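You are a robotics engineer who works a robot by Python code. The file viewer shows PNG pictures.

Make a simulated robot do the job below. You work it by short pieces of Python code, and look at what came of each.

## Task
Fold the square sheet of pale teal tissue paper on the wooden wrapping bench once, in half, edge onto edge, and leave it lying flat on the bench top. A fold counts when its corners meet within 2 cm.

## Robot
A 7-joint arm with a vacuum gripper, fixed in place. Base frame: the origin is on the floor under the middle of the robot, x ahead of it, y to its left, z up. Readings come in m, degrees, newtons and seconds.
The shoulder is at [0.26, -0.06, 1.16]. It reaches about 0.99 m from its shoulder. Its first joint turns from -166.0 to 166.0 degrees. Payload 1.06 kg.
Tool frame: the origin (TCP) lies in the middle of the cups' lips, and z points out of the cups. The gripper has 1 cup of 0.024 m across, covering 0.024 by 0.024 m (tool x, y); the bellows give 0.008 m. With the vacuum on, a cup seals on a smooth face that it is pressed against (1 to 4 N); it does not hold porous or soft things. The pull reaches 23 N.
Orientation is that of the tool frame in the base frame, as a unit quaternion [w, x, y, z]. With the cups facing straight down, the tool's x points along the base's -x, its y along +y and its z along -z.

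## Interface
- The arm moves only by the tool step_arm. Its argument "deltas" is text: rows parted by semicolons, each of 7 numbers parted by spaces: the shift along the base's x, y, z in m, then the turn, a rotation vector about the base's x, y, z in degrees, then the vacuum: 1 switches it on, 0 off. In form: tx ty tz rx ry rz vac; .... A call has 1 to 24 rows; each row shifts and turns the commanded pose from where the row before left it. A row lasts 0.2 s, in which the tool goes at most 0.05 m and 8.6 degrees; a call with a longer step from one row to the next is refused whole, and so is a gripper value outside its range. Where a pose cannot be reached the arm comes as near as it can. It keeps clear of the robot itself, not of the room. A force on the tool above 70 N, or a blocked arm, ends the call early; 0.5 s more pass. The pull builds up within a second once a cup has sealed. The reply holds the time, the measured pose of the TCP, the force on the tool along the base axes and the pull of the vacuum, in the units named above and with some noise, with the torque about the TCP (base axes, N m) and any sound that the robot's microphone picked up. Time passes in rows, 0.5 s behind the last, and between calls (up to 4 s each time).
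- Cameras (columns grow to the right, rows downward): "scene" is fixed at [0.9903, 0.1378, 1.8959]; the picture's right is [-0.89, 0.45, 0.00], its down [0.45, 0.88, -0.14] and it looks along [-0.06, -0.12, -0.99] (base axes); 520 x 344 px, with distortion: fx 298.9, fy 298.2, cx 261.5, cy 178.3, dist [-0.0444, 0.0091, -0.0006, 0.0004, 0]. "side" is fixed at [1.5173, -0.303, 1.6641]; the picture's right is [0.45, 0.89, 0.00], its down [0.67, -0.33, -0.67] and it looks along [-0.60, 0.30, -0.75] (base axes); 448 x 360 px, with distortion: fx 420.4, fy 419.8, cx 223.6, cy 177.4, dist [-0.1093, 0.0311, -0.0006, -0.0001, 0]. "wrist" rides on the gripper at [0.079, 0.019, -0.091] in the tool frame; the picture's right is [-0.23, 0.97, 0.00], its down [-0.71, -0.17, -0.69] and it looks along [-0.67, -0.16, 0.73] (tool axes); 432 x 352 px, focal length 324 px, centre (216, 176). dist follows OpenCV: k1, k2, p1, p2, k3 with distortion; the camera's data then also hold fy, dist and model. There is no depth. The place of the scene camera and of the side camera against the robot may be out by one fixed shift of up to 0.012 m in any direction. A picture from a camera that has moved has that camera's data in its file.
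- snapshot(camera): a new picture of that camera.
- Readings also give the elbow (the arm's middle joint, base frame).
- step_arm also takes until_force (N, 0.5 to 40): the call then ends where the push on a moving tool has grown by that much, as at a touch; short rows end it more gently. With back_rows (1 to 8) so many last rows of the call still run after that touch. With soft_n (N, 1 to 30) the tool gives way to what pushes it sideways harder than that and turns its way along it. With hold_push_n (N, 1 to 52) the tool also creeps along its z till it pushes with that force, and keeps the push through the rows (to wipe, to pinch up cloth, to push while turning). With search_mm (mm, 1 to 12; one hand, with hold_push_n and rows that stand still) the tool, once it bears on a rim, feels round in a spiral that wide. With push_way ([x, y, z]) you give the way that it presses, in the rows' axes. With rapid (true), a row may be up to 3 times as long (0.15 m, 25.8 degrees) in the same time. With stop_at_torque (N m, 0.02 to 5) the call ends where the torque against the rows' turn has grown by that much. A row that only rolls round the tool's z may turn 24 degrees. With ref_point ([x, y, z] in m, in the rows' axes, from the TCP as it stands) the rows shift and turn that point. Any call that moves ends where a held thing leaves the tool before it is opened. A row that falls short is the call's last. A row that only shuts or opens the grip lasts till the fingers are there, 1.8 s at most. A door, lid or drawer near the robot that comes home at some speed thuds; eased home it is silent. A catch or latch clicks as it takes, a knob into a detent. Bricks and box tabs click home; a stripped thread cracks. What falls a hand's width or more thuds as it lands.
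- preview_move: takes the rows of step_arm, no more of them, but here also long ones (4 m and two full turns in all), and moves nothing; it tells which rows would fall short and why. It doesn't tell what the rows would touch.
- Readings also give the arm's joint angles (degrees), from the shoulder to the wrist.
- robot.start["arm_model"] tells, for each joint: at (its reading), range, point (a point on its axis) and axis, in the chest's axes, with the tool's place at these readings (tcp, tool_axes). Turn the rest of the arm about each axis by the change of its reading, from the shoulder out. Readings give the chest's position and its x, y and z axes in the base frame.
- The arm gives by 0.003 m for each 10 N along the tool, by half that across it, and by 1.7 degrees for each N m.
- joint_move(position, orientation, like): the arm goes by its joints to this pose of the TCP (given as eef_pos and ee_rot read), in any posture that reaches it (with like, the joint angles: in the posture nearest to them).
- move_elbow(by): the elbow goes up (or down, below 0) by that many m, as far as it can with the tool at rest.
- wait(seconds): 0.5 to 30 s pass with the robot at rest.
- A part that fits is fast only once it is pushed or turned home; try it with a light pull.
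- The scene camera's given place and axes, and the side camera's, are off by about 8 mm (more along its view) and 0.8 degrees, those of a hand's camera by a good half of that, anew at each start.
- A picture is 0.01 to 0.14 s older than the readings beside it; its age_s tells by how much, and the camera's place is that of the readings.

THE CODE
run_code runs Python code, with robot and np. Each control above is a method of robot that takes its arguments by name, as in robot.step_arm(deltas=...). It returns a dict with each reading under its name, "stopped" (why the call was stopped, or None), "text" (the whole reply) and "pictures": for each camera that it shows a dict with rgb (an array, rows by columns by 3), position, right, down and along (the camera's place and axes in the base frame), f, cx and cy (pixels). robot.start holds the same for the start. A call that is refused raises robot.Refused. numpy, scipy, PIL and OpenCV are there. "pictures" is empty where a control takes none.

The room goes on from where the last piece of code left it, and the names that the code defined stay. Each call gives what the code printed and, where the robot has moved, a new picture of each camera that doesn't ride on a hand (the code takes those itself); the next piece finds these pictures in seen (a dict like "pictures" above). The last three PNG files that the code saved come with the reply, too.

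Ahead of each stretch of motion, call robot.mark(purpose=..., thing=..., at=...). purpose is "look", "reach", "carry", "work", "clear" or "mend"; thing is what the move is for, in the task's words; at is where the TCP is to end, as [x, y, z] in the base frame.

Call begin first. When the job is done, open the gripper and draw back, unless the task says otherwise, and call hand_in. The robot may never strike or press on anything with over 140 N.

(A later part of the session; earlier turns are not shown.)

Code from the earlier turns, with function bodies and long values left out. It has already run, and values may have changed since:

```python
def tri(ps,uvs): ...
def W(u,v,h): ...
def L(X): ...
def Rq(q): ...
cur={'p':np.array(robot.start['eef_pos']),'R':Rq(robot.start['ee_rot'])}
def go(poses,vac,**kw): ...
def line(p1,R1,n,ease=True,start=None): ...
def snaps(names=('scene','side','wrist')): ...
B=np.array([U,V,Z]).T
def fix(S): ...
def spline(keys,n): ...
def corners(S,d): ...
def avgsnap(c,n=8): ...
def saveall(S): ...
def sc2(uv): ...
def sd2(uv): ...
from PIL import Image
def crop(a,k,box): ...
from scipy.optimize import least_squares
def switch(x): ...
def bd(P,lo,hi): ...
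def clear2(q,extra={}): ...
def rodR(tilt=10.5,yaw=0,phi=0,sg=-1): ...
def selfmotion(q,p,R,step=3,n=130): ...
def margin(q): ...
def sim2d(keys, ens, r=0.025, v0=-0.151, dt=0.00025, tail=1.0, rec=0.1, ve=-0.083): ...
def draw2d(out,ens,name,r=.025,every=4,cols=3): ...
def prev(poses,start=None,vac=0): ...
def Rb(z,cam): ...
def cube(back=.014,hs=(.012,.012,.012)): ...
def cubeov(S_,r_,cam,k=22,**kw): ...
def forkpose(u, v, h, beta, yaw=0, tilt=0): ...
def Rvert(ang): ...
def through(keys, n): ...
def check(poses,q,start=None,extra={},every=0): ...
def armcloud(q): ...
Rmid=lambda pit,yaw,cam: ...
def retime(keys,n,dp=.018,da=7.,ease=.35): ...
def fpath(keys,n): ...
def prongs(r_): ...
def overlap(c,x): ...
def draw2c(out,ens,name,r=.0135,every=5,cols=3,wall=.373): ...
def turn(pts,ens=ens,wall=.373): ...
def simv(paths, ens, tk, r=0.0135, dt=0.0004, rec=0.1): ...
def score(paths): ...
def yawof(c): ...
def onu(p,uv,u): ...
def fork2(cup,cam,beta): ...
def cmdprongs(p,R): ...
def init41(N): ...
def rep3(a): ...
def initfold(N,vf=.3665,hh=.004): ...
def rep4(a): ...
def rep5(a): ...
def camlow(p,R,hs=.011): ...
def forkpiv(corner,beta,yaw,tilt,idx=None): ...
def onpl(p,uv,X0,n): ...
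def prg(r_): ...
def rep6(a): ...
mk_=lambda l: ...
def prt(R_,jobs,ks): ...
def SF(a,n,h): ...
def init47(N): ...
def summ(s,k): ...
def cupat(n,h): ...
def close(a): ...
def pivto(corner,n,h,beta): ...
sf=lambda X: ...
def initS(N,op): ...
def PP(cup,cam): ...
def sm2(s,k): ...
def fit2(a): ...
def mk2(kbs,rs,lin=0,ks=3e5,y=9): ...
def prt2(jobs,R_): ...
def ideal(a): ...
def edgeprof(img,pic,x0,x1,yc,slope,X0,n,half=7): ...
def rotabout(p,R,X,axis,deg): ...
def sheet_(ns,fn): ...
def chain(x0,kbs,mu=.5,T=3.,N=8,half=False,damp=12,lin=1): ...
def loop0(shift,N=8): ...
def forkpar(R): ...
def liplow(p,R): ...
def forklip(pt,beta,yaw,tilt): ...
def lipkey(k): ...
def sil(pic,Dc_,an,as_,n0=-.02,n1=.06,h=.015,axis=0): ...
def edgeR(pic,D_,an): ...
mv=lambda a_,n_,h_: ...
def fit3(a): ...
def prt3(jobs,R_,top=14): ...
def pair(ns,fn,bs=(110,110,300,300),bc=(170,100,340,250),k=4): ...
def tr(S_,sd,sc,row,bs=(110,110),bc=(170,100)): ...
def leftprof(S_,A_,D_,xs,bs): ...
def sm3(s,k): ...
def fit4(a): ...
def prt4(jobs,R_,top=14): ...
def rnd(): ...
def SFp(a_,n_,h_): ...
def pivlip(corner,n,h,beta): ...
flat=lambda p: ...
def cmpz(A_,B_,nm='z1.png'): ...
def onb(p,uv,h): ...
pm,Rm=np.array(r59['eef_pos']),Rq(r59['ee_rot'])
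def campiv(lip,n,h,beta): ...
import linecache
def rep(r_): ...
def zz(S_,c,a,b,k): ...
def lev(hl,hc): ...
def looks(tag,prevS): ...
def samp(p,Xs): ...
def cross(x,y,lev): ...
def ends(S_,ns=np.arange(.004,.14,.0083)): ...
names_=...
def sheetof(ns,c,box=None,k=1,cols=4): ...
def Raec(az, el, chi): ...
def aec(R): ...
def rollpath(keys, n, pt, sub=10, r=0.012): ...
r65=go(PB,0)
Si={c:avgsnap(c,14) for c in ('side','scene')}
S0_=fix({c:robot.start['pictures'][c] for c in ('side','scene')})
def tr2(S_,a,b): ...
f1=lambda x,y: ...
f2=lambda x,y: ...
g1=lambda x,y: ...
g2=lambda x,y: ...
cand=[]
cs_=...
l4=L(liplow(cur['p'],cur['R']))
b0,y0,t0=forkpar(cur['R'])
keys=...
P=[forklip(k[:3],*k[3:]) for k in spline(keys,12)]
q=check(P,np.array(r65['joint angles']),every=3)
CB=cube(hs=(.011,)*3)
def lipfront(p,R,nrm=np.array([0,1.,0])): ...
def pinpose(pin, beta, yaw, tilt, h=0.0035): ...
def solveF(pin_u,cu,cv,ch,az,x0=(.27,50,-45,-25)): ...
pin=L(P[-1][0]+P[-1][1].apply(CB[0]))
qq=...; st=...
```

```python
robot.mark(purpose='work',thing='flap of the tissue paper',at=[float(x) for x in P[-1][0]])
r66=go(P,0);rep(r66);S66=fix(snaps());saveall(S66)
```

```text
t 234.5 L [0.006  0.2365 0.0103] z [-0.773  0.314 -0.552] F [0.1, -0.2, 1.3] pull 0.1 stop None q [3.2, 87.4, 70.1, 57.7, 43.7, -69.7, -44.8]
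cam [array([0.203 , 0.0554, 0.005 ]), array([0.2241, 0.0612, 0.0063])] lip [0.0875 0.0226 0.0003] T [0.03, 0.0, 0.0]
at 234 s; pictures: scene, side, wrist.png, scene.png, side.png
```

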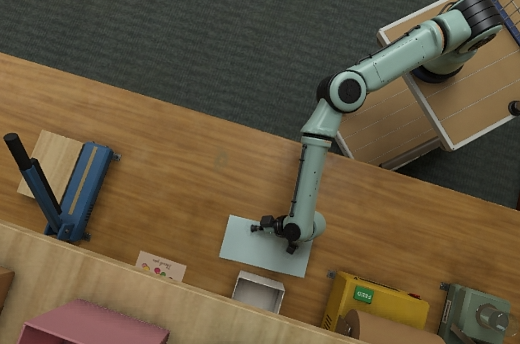

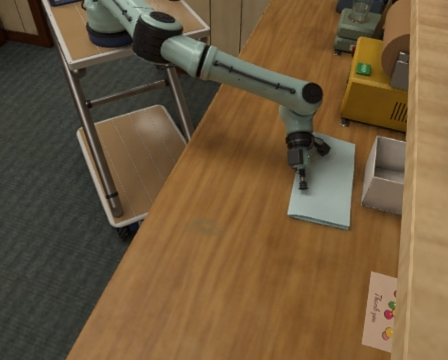

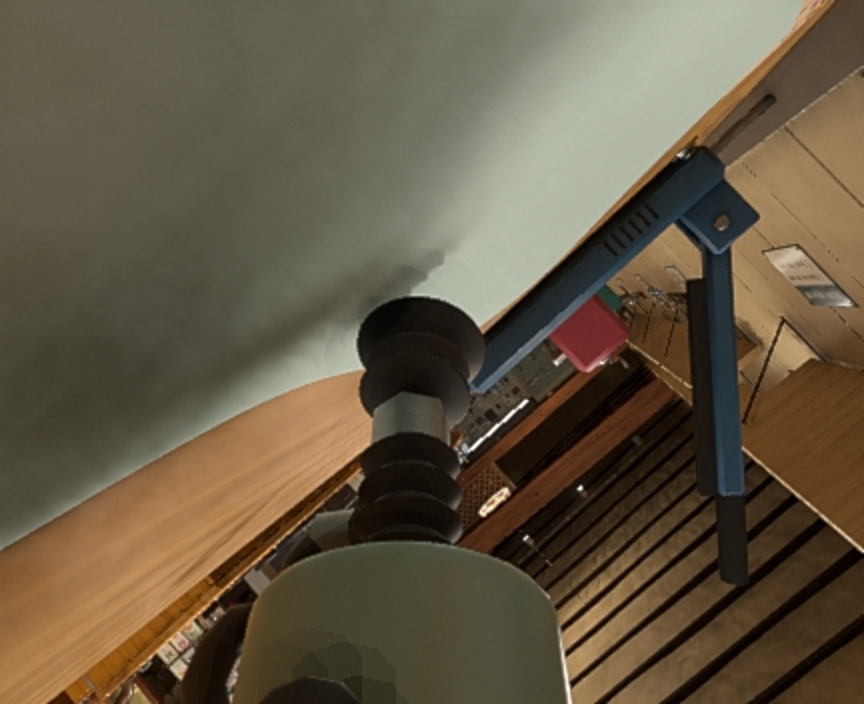

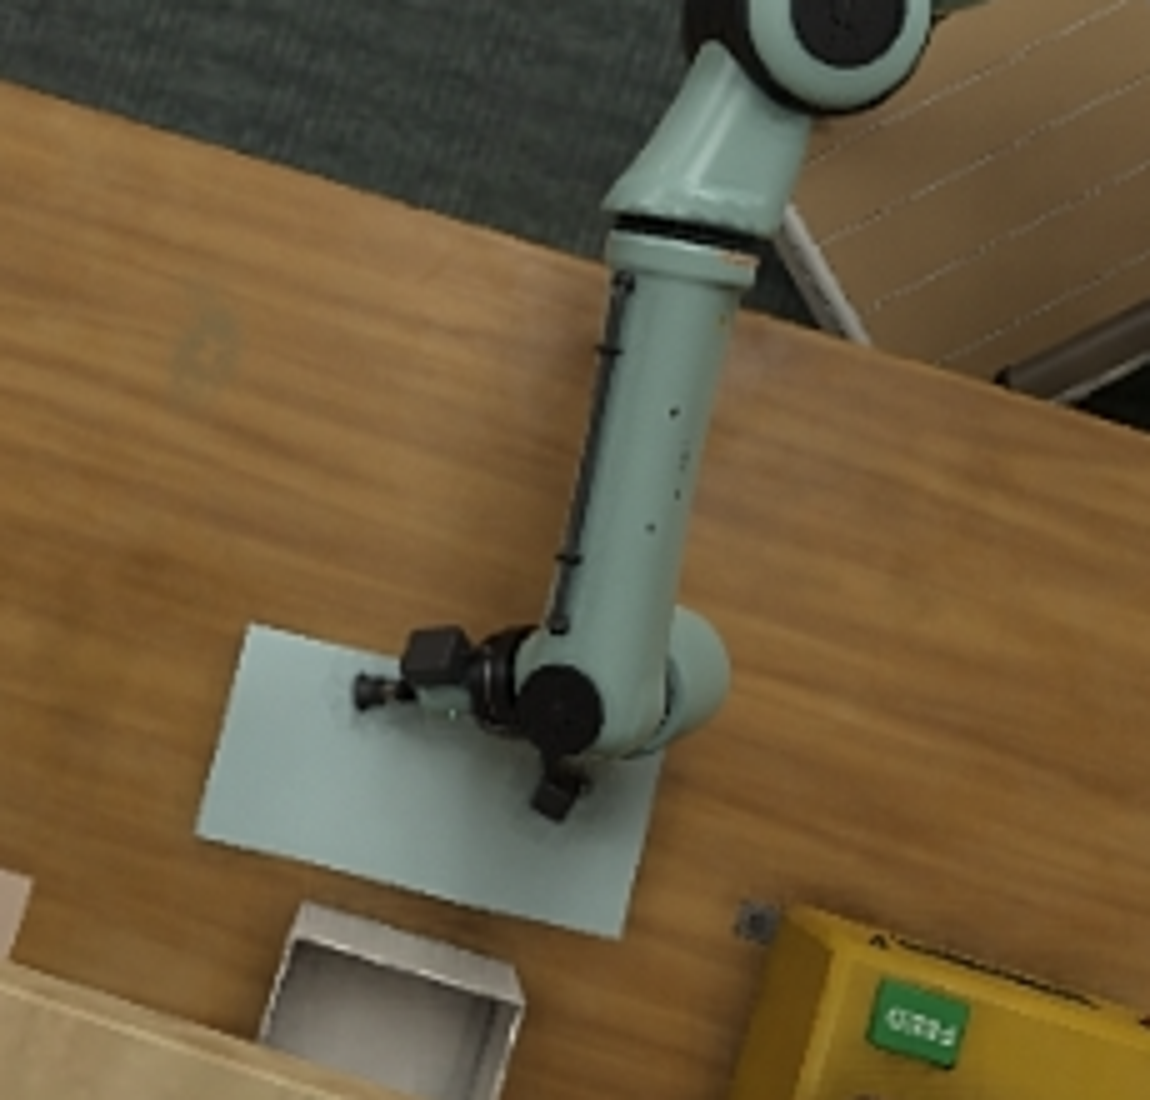

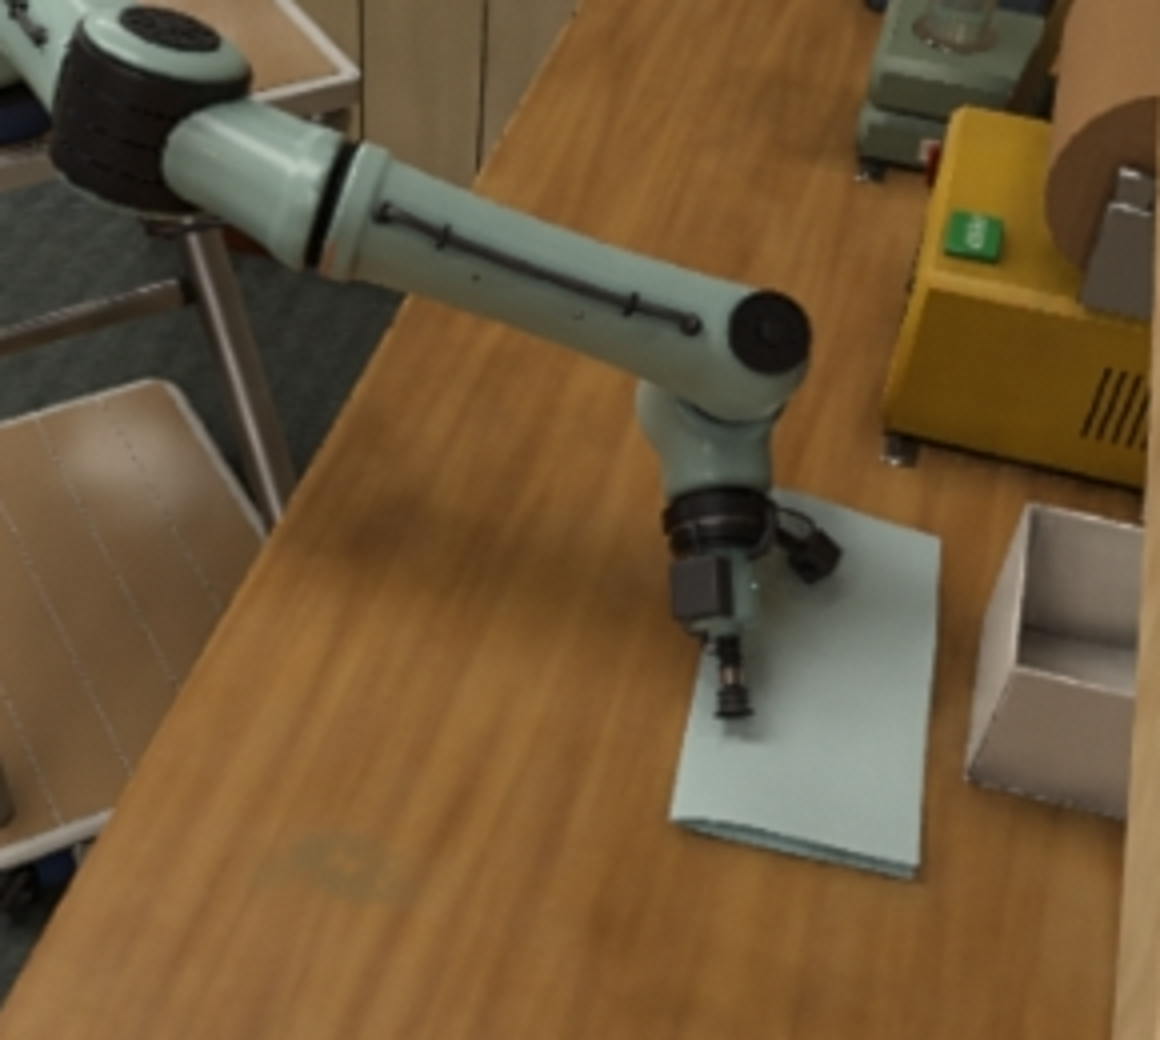

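```python
pin0=L(cur['p']+cur['R'].apply(CB[0]));k0=(pin0[0],pin0[1],*forkpar(cur['R']),camlow(cur['p'],cur['R'])[0,2]);print(np.round(k0,4))
HP=.0018;pu=.160
def kF_(cu,cv,ch,az,pu=pu):
    x,e=solveF(pu,cu,cv,ch+.0017,az);assert e<1e-4;return (pu,*x,HP)
kA=kF_(.078,.366,.064,120);kB=kF_(.078,.374,.068,120);kC=kF_(.078,.383,.086,121)
keys=[(0,*k0),(3,pin0[0],pin0[1],51,8,-10,HP),(6,pin0[0]+.002,pin0[1]-.002,58,-6,-22,HP),(10,pu-.002,pin0[1]-.006,67,-33,-21,HP),(13,*kA),(15,*kB),(19,*kC)]
print(np.round(keys,3))
P=[pinpose(k[:2],*k[2:]) for k in spline(keys,21)]
q=check(P,np.array(r66['joint angles']),every=3);print([L(lipfront(*p_)).round(3).tolist() for p_ in P[5:]]);print(prev(P)['text'])
```

```text
[ 0.1501  0.2626 48.     10.6137  4.7765  0.0031]
[[  0.      0.15    0.263  48.     10.614   4.776   0.003]
 [  3.      0.15    0.263  51.      8.    -10.      0.002]
 [  6.      0.152   0.261  58.     -6.    -22.      0.002]
 [ 10.      0.158   0.257  67.    -33.    -21.      0.002]
 [ 13.      0.16    0.256  70.94  -46.296 -16.798   0.002]
 [ 15.      0.16    0.267  69.503 -45.496 -18.546   0.002]
 [ 19.      0.16    0.294  61.561 -40.125 -27.331   0.002]]
    0 q [  2  87  68  57  42 -71 -45] elbow [ 0.13 -0.16  0.27] wrist [0.166 0.177 0.117] fore-end [0.138 0.198 0.176]
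    3 q [ -2  84  63  57  37 -75 -49] elbow [ 0.15 -0.14  0.28] wrist [0.187 0.187 0.119] fore-end [0.171 0.21  0.18 ]
    6 q [ -4  82  60  58  32 -68 -57] elbow [ 0.16 -0.14  0.3 ] wrist [0.192 0.189 0.121] fore-end [0.187 0.214 0.184]
    9 q [ -3  82  59  57  31 -52 -67] elbow [ 0.16 -0.14  0.3 ] wrist [0.178 0.19  0.127] fore-end [0.174 0.214 0.191]
    12 q [ -4  82  59  52  37 -35 -80] elbow [ 0.16 -0.13  0.3 ] wrist [0.165 0.197 0.133] fore-end [0.155 0.22  0.197]
    15 q [ -5  83  59  49  40 -31 -84] elbow [ 0.17 -0.13  0.29] wrist [0.162 0.205 0.134] fore-end [0.149 0.226 0.197]
    18 q [ -6  84  61  49  28 -33 -74] elbow [ 0.17 -0.13  0.28] wrist [0.165 0.21  0.127] fore-end [0.163 0.23  0.192]
step 0.016 6.2 margin 31 dq 6 err 0.0000 {'bench': (0.003, 'cam', 0), 'cart': (0.133, 'upper', 0), 'box': (-0.011, 'tool', 20), 'disp': (0.087, 'fend', 5), 'shelf': (0.083, 'fend', 16)} 
   q [ -5  85  63  51  16 -38 -63] elbow [ 0.17 -0.13  0.28] wrist [0.169 0.21  0.118] fore-end [0.178 0.229 0.183]
[[0.025, 0.281, 0.071], [0.029, 0.292, 0.073], [0.034, 0.305, 0.073], [0.041, 0.318, 0.072], [0.05, 0.331, 0.072], [0.058, 0.341, 0.072], [0.066, 0.351, 0.07], [0.073, 0.36, 0.067], [0.078, 0.365, 0.064], [0.078, 0.367, 0.064], [0.078, 0.372, 0.067], [0.078, 0.375, 0.069], [0.078, 0.378, 0.072], [0.078, 0.38, 0.076], [0.078, 0.382, 0.081], [0.078, 0.383, 0.086]]
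every row is in reach
at 235 s; pictures: scene, side
```

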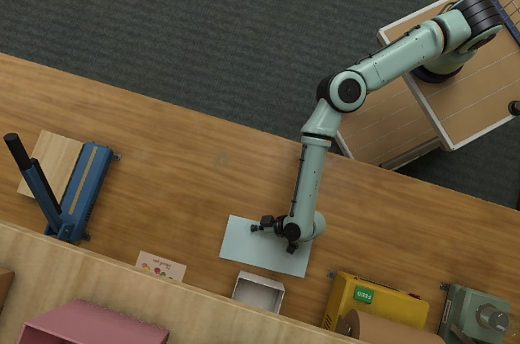

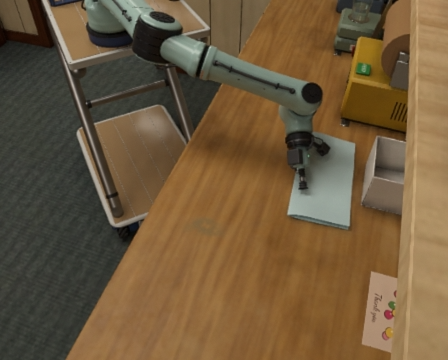

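```python
robot.mark(purpose='work',thing='white box, as a weight for the folded tissue paper',at=[float(x) for x in P[-1][0]])
r67=go(P,0);rep(r67);S67=fix(snaps());saveall(S67)
print(L(lipfront(np.array(r67['eef_pos']),Rq(r67['ee_rot']))).round(4))
```

```text
t 239.6 L [0.0698 0.3765 0.082 ] z [-0.504  0.845 -0.177] F [-0.2, -0.1, -0.4] pull 0.0 stop None q [-5.6, 84.1, 62.0, 52.3, 16.4, -38.2, -62.1]
cam [array([0.2315, 0.0925, 0.0008]), array([0.2469, 0.1053, 0.01  ])] lip [0.1361 0.1671 0.0702] T [0.0, 0.02, 0.0]
[0.0794 0.3829 0.0854]
at 240 s; pictures: scene, side, wrist.png, scene.png, side.png
```

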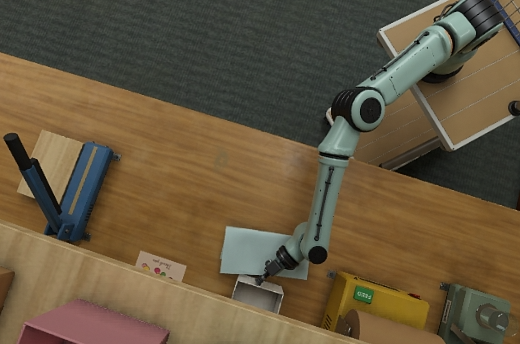

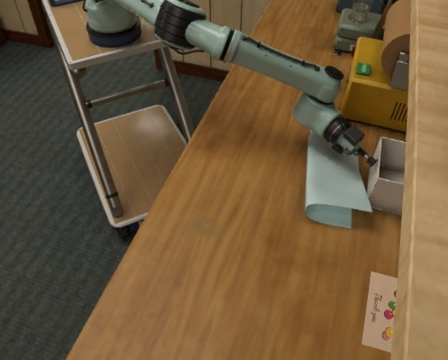

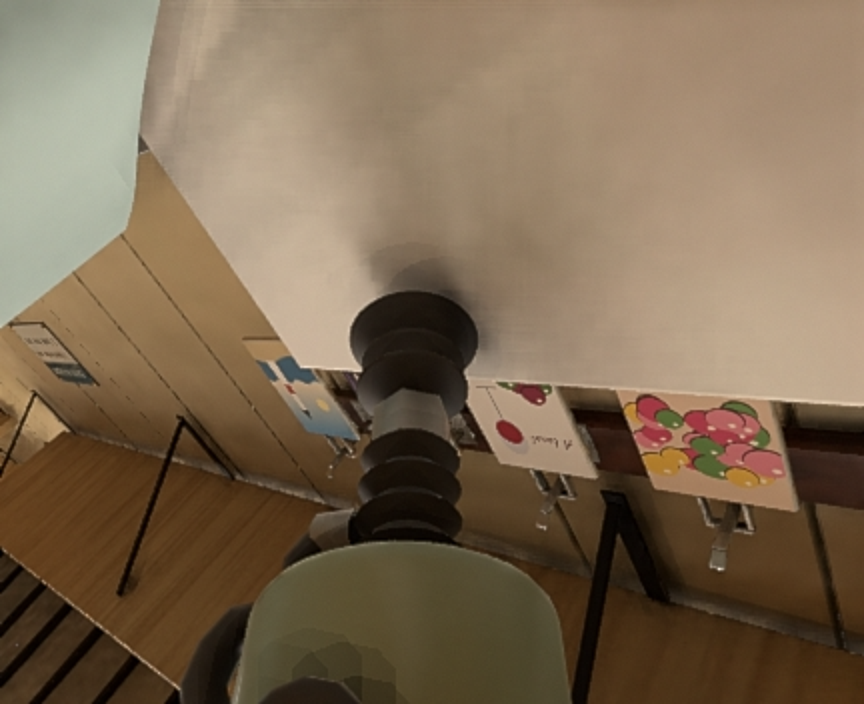

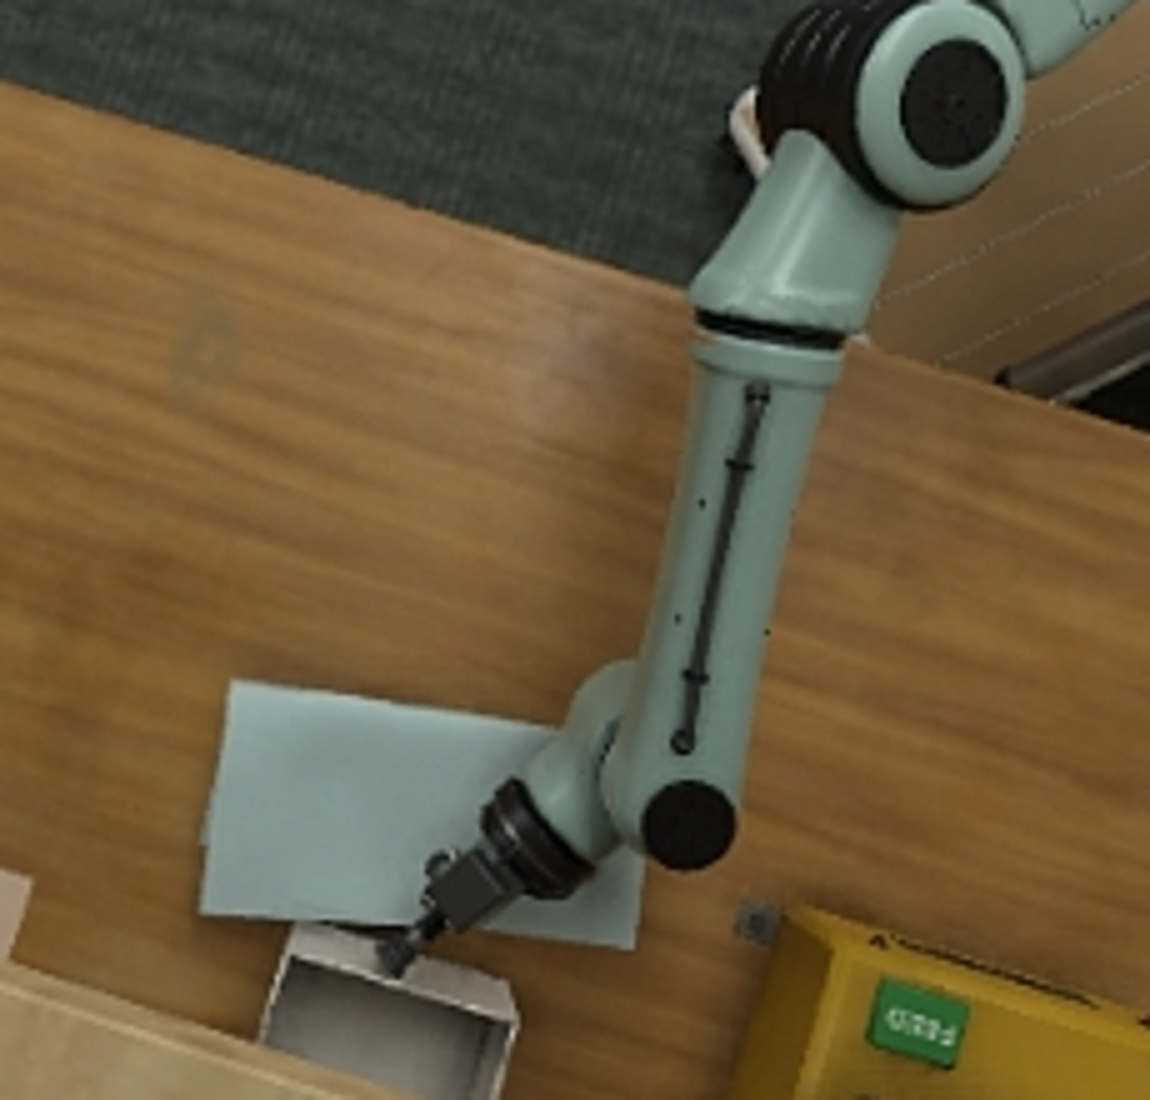

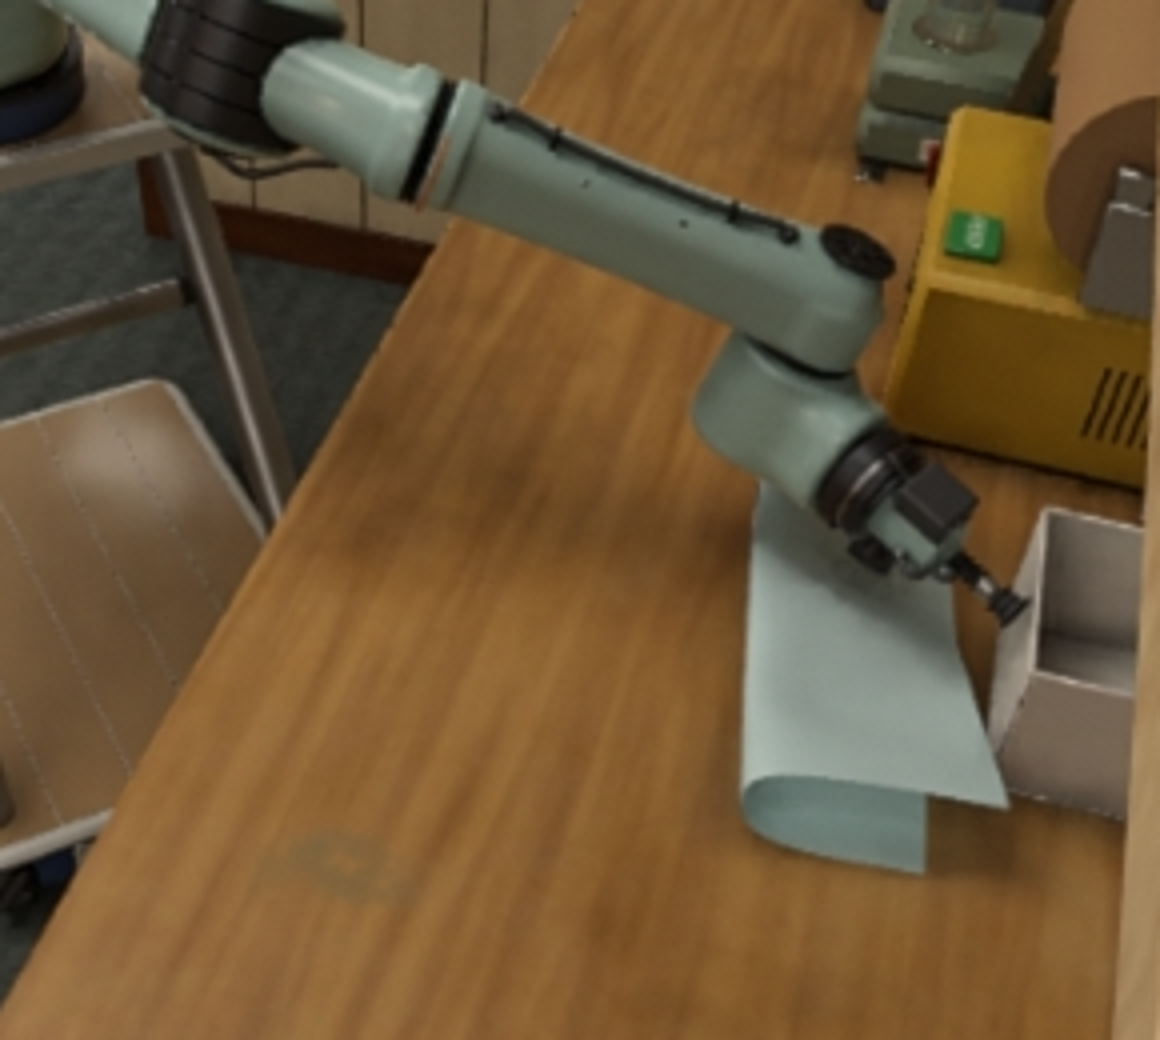

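```python
Sj={c:avgsnap(c,12) for c in ('side','scene')}
Image.fromarray(zz(Sj,'side',(920,460),(1160,860),12)).save('z1.png')
Image.fromarray(zz(Sj,'scene',(220,860),(580,1100),16)).save('z2.png')
cs_=corners(Sj,{'A':((200,914),(1008,808)),'topL':((279,950),(1034,668)),'topR':((520,1020),(1043,509))})
print({k:sf(v) for k,v in cs_.items()},'D',sf(onb(Sj['side'],sd2((925,873)),0)),'B',sf(onb(Sj['scene'],sc2((634,949)),0.002)))
Image.fromarray(zz(Sj,'scene',(170,650),(700,1000),10)).save('z3.png')
```

```text
A [-0.0471  0.392   0.051 ] [0.0004 0.0004]
topL [0.0065 0.3858 0.1052] [0.0002 0.0002]
topR [0.1506 0.3834 0.0942] [0.0005 0.0005]
{'A': array([0.0171, 0.1759, 0.051 ]), 'topL': array([0.071 , 0.1737, 0.1052]), 'topR': array([0.215 , 0.1816, 0.0942])} D [0.0019 0.1439 0.    ] B [0.2873 0.1431 0.002 ]
at 240 s; pictures: z1.png, z2.png, z3.png
```

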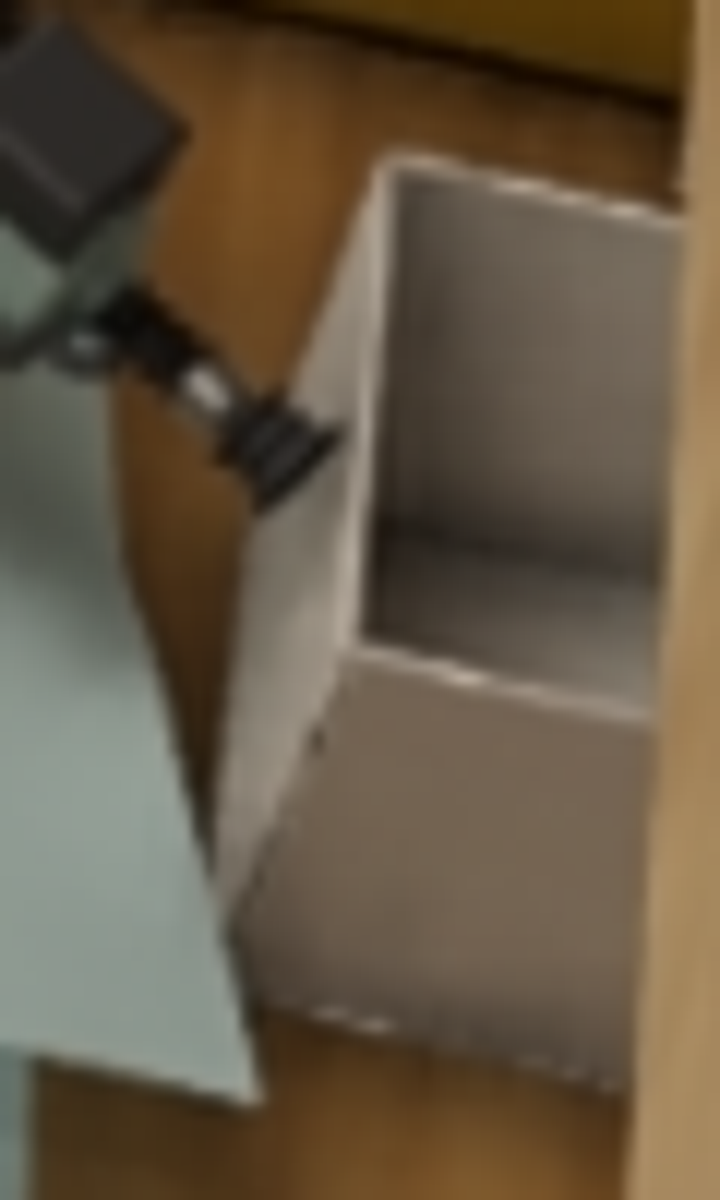

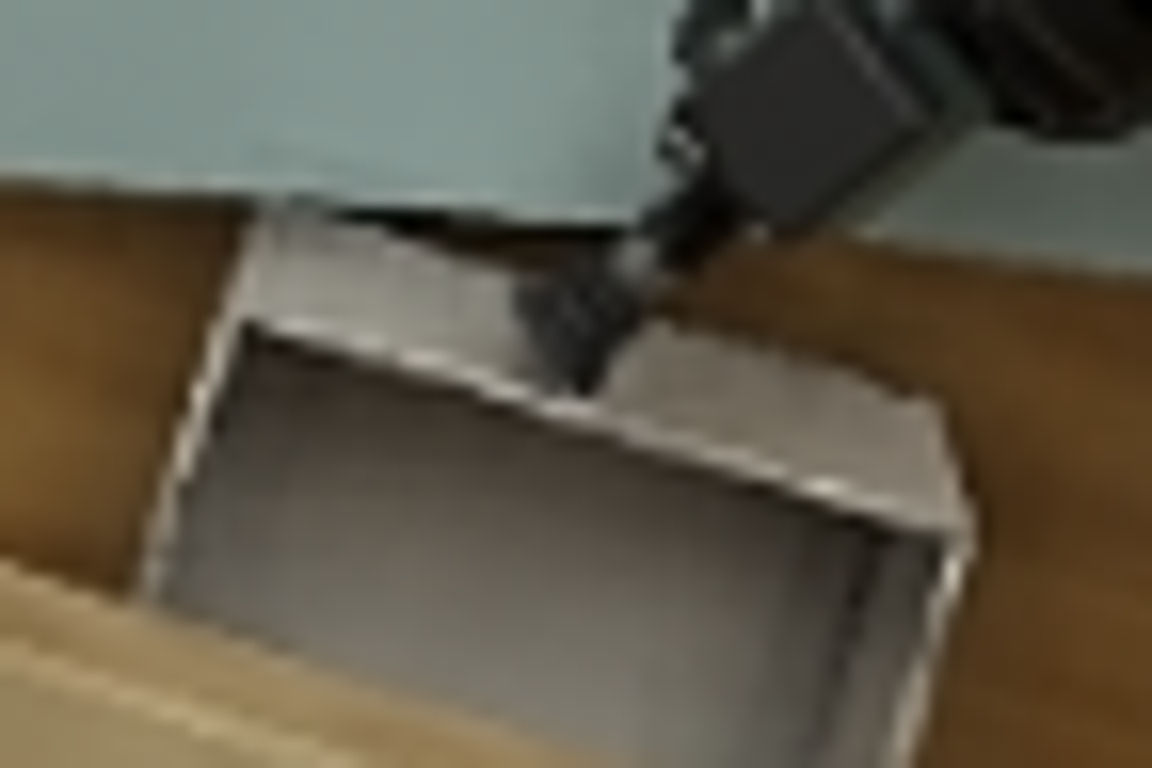

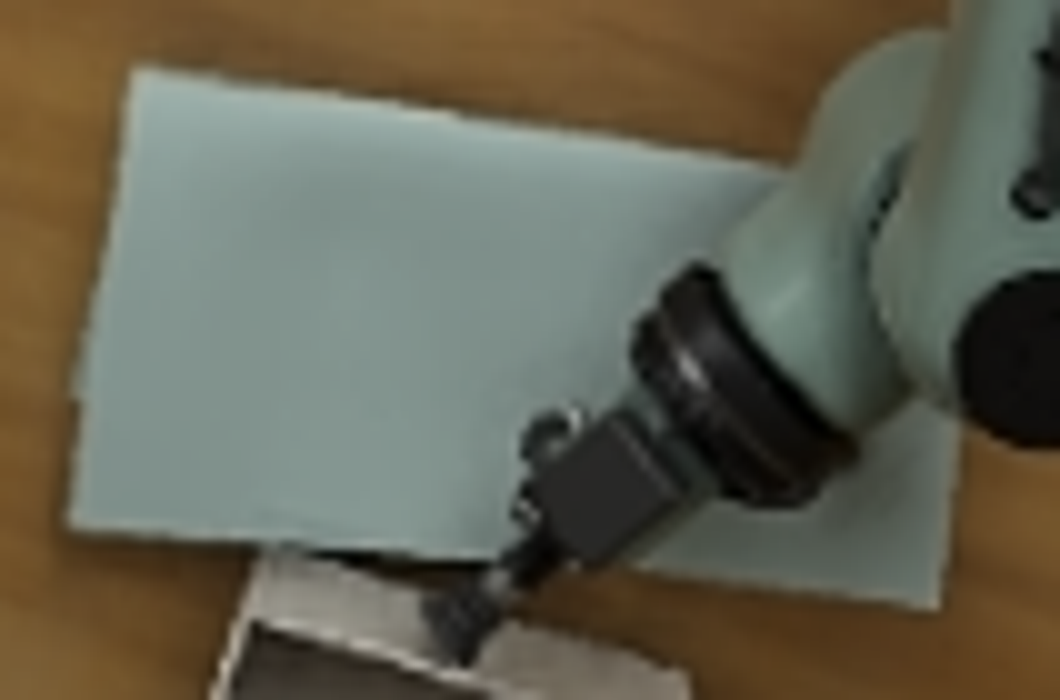

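```python
rs_=[(v['time'],k,v) for k,v in globals().items() if isinstance(v,dict) and 'pull' in v and 'eef_pos' in v and 'time' in v]
for t,k,v in sorted(rs_,key=lambda x:x[0])[:16]: print(t,k,L(np.array(v['eef_pos'])).round(4),(Rq(v['ee_rot']).apply([0,0,1])@B).round(2),v['contact_force'],v['pull'],v['stopped'])
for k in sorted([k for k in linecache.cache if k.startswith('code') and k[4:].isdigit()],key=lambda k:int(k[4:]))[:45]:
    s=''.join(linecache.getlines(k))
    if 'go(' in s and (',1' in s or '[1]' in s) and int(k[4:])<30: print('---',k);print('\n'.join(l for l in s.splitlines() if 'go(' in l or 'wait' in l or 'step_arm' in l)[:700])
```

```text
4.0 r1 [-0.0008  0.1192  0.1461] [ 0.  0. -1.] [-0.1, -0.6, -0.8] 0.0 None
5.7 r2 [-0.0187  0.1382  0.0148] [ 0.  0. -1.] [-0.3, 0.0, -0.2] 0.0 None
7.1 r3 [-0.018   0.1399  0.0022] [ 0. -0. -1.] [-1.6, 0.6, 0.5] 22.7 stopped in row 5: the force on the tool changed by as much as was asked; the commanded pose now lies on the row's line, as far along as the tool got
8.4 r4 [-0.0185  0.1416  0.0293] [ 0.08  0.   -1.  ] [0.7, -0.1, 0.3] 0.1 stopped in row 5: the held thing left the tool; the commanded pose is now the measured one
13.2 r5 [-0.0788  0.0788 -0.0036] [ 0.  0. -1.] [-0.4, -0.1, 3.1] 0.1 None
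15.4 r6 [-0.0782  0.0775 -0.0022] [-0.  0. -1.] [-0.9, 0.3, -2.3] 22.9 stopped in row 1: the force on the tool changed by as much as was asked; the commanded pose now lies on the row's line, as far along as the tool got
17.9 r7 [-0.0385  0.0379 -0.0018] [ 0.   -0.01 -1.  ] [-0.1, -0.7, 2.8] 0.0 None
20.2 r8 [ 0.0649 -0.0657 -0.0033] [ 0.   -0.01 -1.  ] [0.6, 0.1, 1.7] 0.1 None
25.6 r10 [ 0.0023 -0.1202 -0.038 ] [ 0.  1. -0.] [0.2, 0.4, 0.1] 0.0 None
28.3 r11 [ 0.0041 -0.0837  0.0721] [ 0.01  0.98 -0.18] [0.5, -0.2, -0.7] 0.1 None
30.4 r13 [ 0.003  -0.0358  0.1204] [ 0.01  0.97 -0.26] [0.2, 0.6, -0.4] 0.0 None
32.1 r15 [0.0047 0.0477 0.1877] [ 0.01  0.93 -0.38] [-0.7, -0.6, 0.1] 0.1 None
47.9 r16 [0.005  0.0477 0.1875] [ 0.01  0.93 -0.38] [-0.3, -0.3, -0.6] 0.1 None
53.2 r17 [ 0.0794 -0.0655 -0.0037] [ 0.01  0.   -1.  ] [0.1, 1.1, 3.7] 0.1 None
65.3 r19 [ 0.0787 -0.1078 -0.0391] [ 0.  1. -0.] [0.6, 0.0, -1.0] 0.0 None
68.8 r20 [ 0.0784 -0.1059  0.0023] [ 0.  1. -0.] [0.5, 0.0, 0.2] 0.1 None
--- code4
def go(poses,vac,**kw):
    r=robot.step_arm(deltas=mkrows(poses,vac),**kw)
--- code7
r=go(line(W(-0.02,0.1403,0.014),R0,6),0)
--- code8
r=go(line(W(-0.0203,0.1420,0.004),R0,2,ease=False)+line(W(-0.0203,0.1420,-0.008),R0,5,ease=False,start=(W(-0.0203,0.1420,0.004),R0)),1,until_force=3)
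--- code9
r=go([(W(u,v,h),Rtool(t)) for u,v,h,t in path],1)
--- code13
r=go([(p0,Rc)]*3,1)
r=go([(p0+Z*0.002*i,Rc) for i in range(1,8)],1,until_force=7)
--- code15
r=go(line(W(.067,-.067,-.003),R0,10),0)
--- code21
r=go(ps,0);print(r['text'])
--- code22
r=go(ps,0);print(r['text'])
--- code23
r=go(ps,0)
at 240 s; pictures: none, as the robot has not moved
```

```python
def hpose(u,v,az,el,chi,h):
    # TCP over (u,v); height so that the lowest housing corner is at h
    R=Raec(az,el,chi);p=W(u,v,0);return p+(W(0,0,h)-W(0,0,camlow(p,R)[0,2])),R
from scipy.optimize import brentq
a2=aec(cur['R']);t2=L(cur['p']);print(a2,t2)
chiF=brentq(lambda c:L(hpose(0,0,89,0,c,.003)[0])[2]-.080,-60,10);print(chiF,camlow(*hpose(.08,.384,89,0,chiF,.003)).round(3))
keys=[(0,t2[0],t2[1],*a2,HP),(3,.072,.369,112,7,-18,.003),(7,.079,.371,92,.6,chiF+1,.003),(8,.08,.373,89,0,chiF,.003),(9,.08,.381,89,0,chiF,.003),(10,.08,.3905,89,0,chiF,.003)]
P=[hpose(*k) for k in spline(keys,10)]
q=check(P,np.array(r67['joint angles']),every=2);print([L(lipfront(*p_)).round(3).tolist() for p_ in P]);print([sf(camlow(*p_)[0]).tolist() for p_ in P]);print(prev(P)['text'])
for n_,(P_,r_) in armcloud(q).items(): print(n_,round(P_[:,2].min()-r_,3),end='; ')
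```

```text
[121.00000002  10.39009431 -11.9581388 ] [0.06846864 0.37654714 0.0826068 ]
-36.360718646378025 [[0.152 0.281 0.003]
 [0.141 0.297 0.013]
 [0.14  0.266 0.013]]
    0 q [ -4  84  63  54  13 -37 -59] elbow [ 0.16 -0.13  0.28] wrist [0.163 0.201 0.117] fore-end [0.176 0.221 0.18 ]
    2 q [  0  86  66  59   2 -34 -50] elbow [ 0.14 -0.15  0.27] wrist [0.146 0.187 0.11 ] fore-end [0.166 0.203 0.173]
    4 q [  5  92  76  61 -15 -25 -38] elbow [ 0.11 -0.17  0.24] wrist [0.116 0.176 0.096] fore-end [0.143 0.186 0.158]
    6 q [  8 101  90  60 -34 -11 -29] elbow [ 0.1  -0.19  0.18] wrist [0.086 0.173 0.082] fore-end [0.115 0.175 0.144]
    8 q [  6 104  98  56 -42  -4 -28] elbow [ 0.12 -0.19  0.16] wrist [0.077 0.183 0.08 ] fore-end [0.106 0.183 0.141]
step 0.009 7.6 margin 13 dq 10 err 0.0000 {'bench': (0.003, 'cam', 0), 'cart': (0.1, 'upper', 9), 'box': (-0.019, 'tool', 9), 'disp': (0.095, 'fend', 0), 'shelf': (0.099, 'fend', 0)} 
   q [  4 105 101  53 -44  -2 -28] elbow [ 0.13 -0.18  0.16] wrist [0.077 0.193 0.08 ] fore-end [0.106 0.192 0.141]
[[0.079, 0.379, 0.088], [0.081, 0.376, 0.089], [0.082, 0.374, 0.09], [0.085, 0.373, 0.089], [0.087, 0.372, 0.088], [0.089, 0.372, 0.085], [0.09, 0.371, 0.084], [0.068, 0.373, 0.08], [0.068, 0.381, 0.08], [0.068, 0.391, 0.08]]
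[[0.2299, 0.0877, 0.0024], [0.2293, 0.0835, 0.0028], [0.2286, 0.0807, 0.003], [0.2287, 0.0789, 0.003], [0.2295, 0.0765, 0.003], [0.2295, 0.0732, 0.003], [0.2278, 0.0699, 0.003], [0.2249, 0.0686, 0.003], [0.2243, 0.0766, 0.003], [0.2236, 0.0861, 0.003]]
every row is in reach
wrist 0.031; fend 0.099; fore 0.098; elbow 0.064; upper 0.094; tool 0.043; cam 0.003; stalk 0.035; ej 0.091;
at 240 s; pictures: scene, side
```

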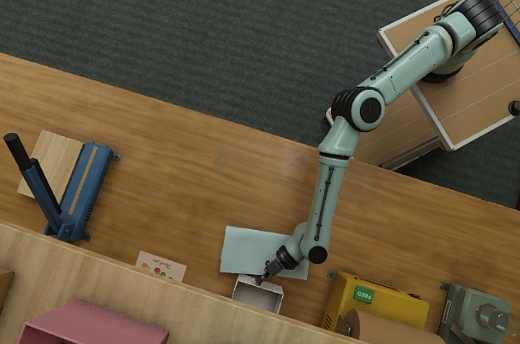

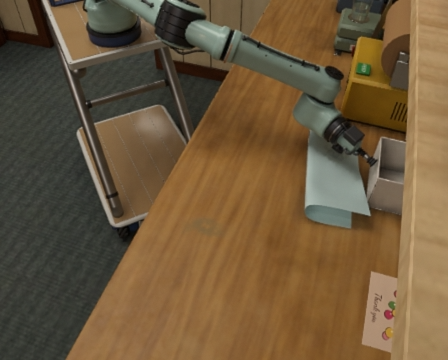

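```python
P=P+[P[-1]]*3
robot.mark(purpose='reach',thing='white box, as a weight for the folded tissue paper',at=[float(x) for x in P[-1][0]])
r68=go(P,[0]*5+[1]*8);rep(r68);S68=fix(snaps());saveall(S68);print(r68['text'][:200])
```

```text
t 242.6 L [0.0809 0.39   0.0795] z [0.016 1.    0.002] F [0.5, -0.2, 2.1] pull 22.9 stop None q [4.2, 104.8, 99.7, 53.6, -45.2, -2.9, -26.2]
cam [array([0.2246, 0.0859, 0.0022]), array([0.2122, 0.1012, 0.012 ])] lip [0.145  0.1831 0.0675] T [-0.04, 0.05, 0.02]
time: 242.6
eef_pos: [1.096, 0.3179, 0.9803]
ee_rot: [0.534, -0.059, 0.704, 0.465]
contact_force: [0.5, -0.2, 2.1]
mean force: [0.05, -0.27, 1.36]
torque: [-0.04, 0.05, 0.02]
pull: 22.9
joint angles:
at 243 s; pictures: scene, side, wrist.png, scene.png, side.png
```

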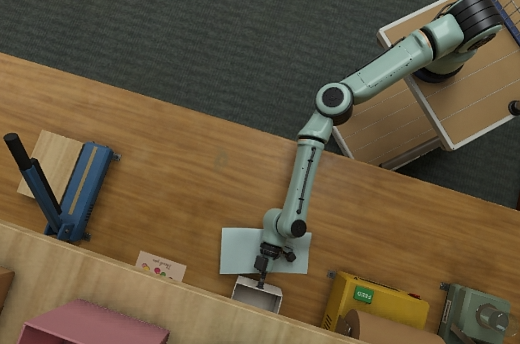

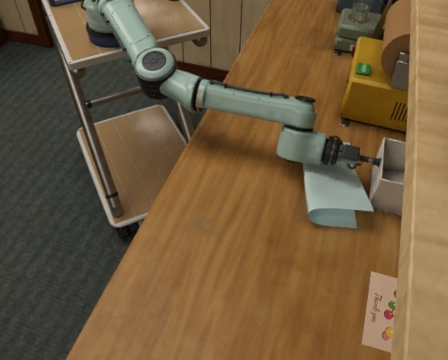

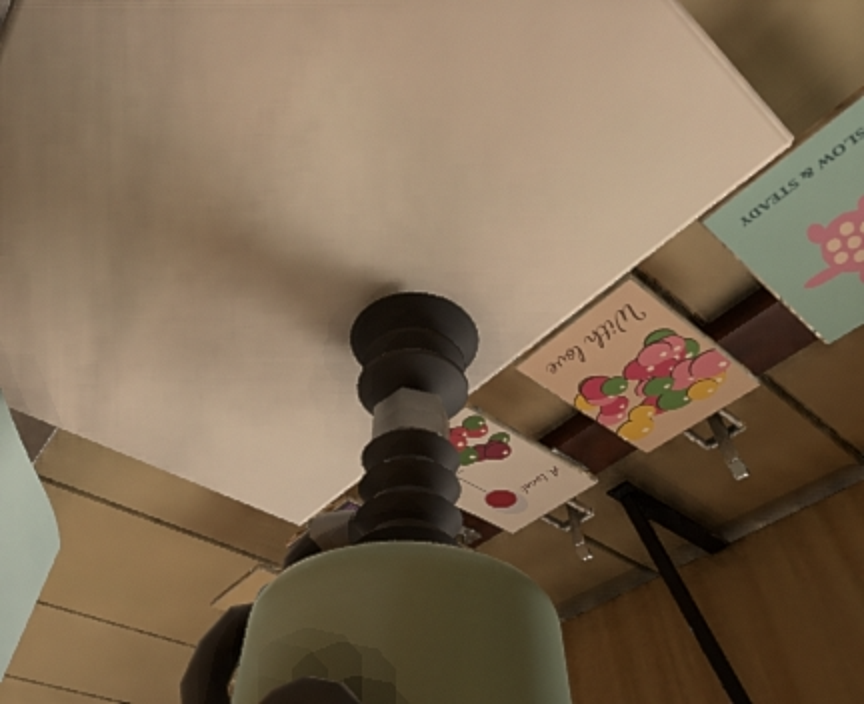

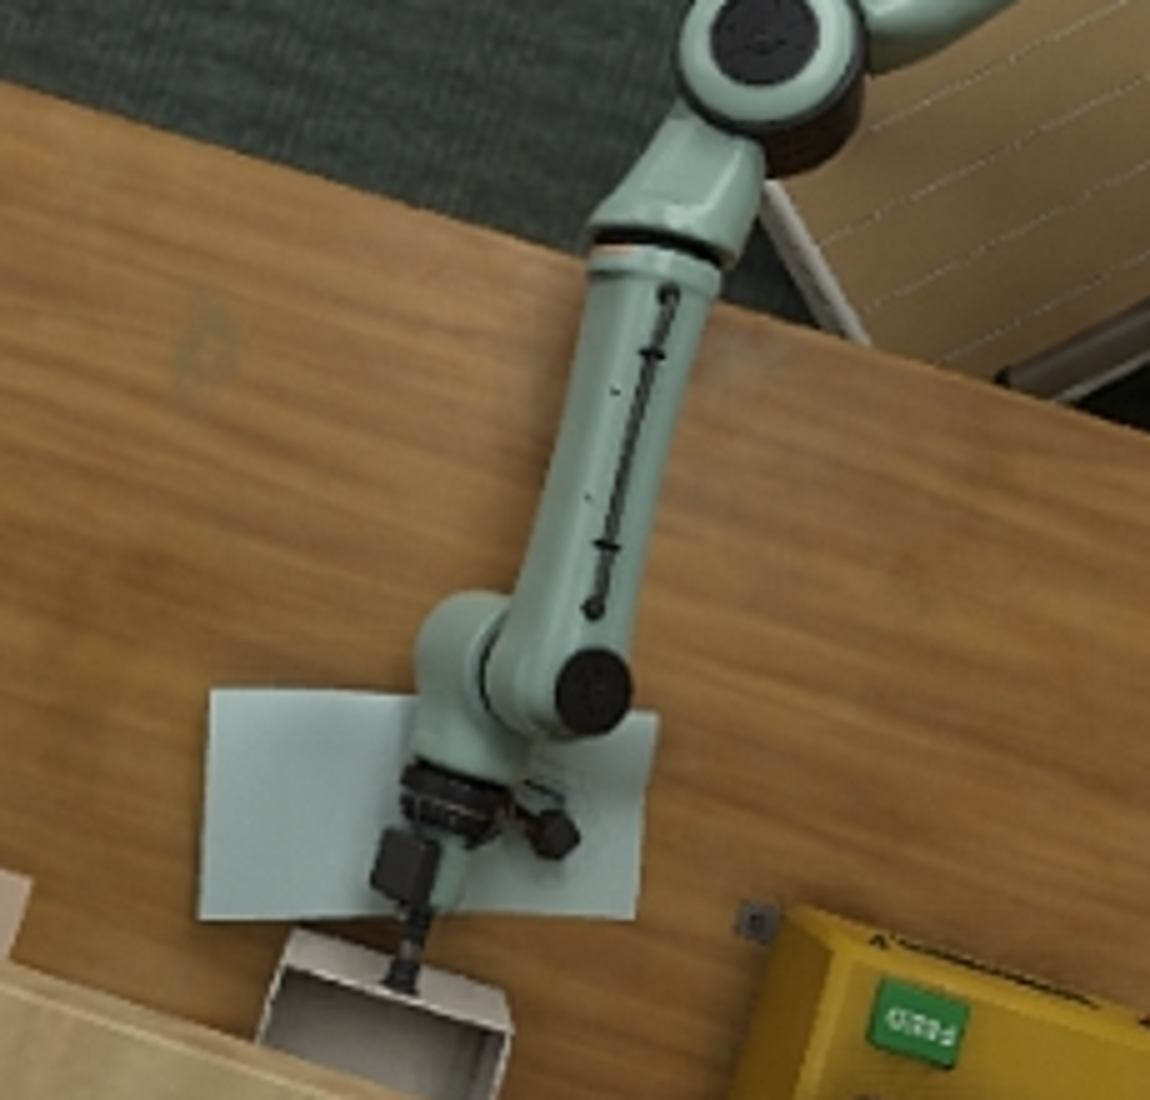

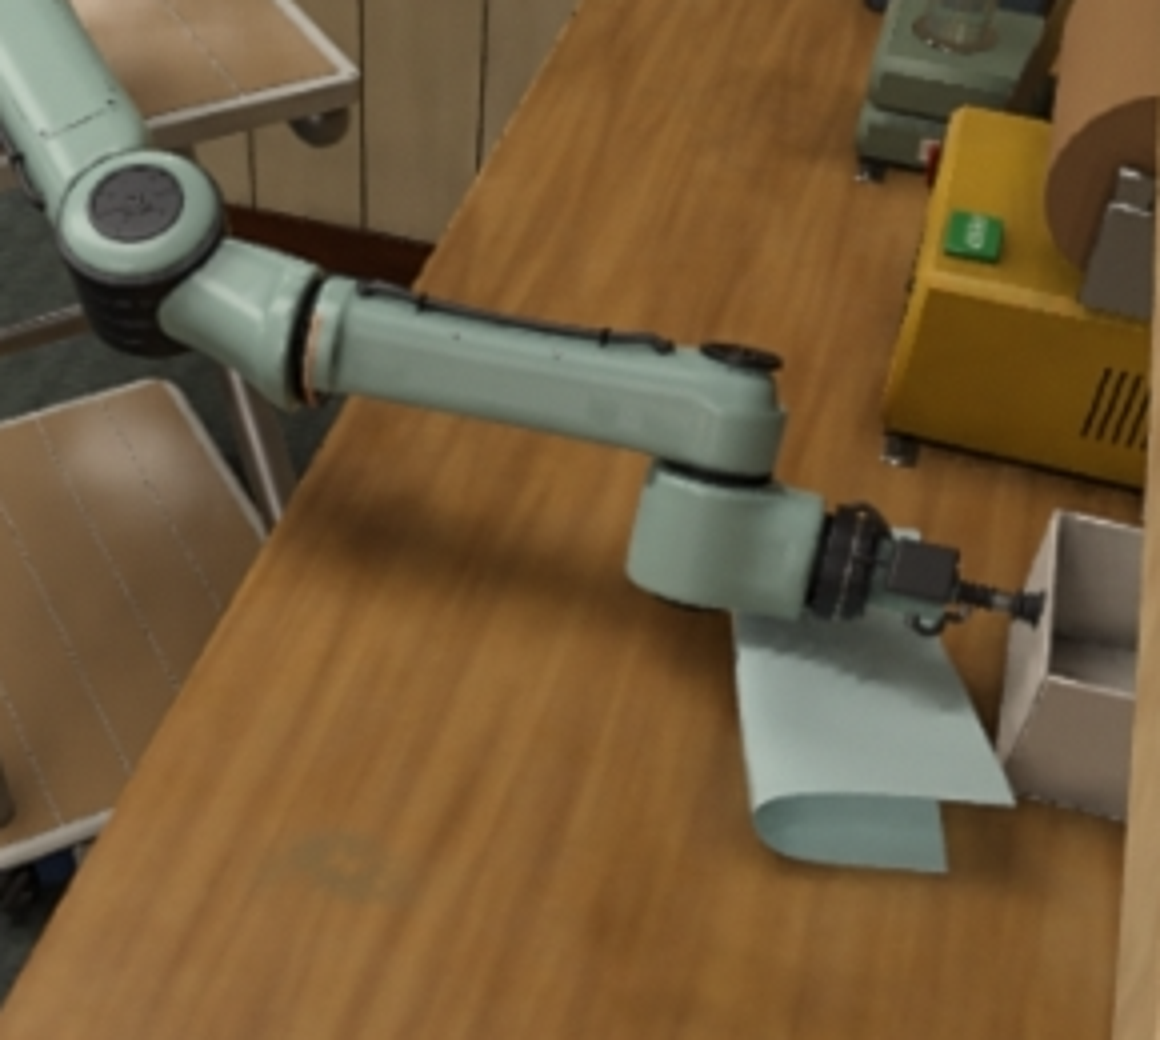

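```python
Sk={c:avgsnap(c,10) for c in ('side','scene')};saveall({**Sk,'wrist':S68['wrist']})
w1,w2=S67['wrist'],S68['wrist']
for nm,a,b in (('bracket low',(612,492),(620,484)),('bracket top wall',(660,603),(722,548)),('card corner',(797,512),(760,388))):
    X_,rr=tri([w1,w2],[np.array(a)/2-.25,np.array(b)/2-.25]);print(nm,L(X_).round(3),np.round(rr,4))
Image.fromarray(zz(Sk,'scene',(170,650),(700,1100),9)).save('z1.png');Image.fromarray(zz(Sk,'side',(680,460),(1160,900),9)).save('z2.png');crop(S68['wrist']['rgb'],2,(0,0,432,352)).save('z3.png')
print([int(x) for x in sc2((170,650))],[int(x) for x in sd2((680,460))])
```

```text
bracket low [-0.029  0.532  0.328] [0.0008 0.0008]
bracket top wall [-0.039  0.541  0.46 ] [0.0009 0.0009]
card corner [0.06  0.567 0.363] [0. 0.]
[213, 219] [289, 124]
at 243 s; pictures: z1.png, z2.png, z3.png
```

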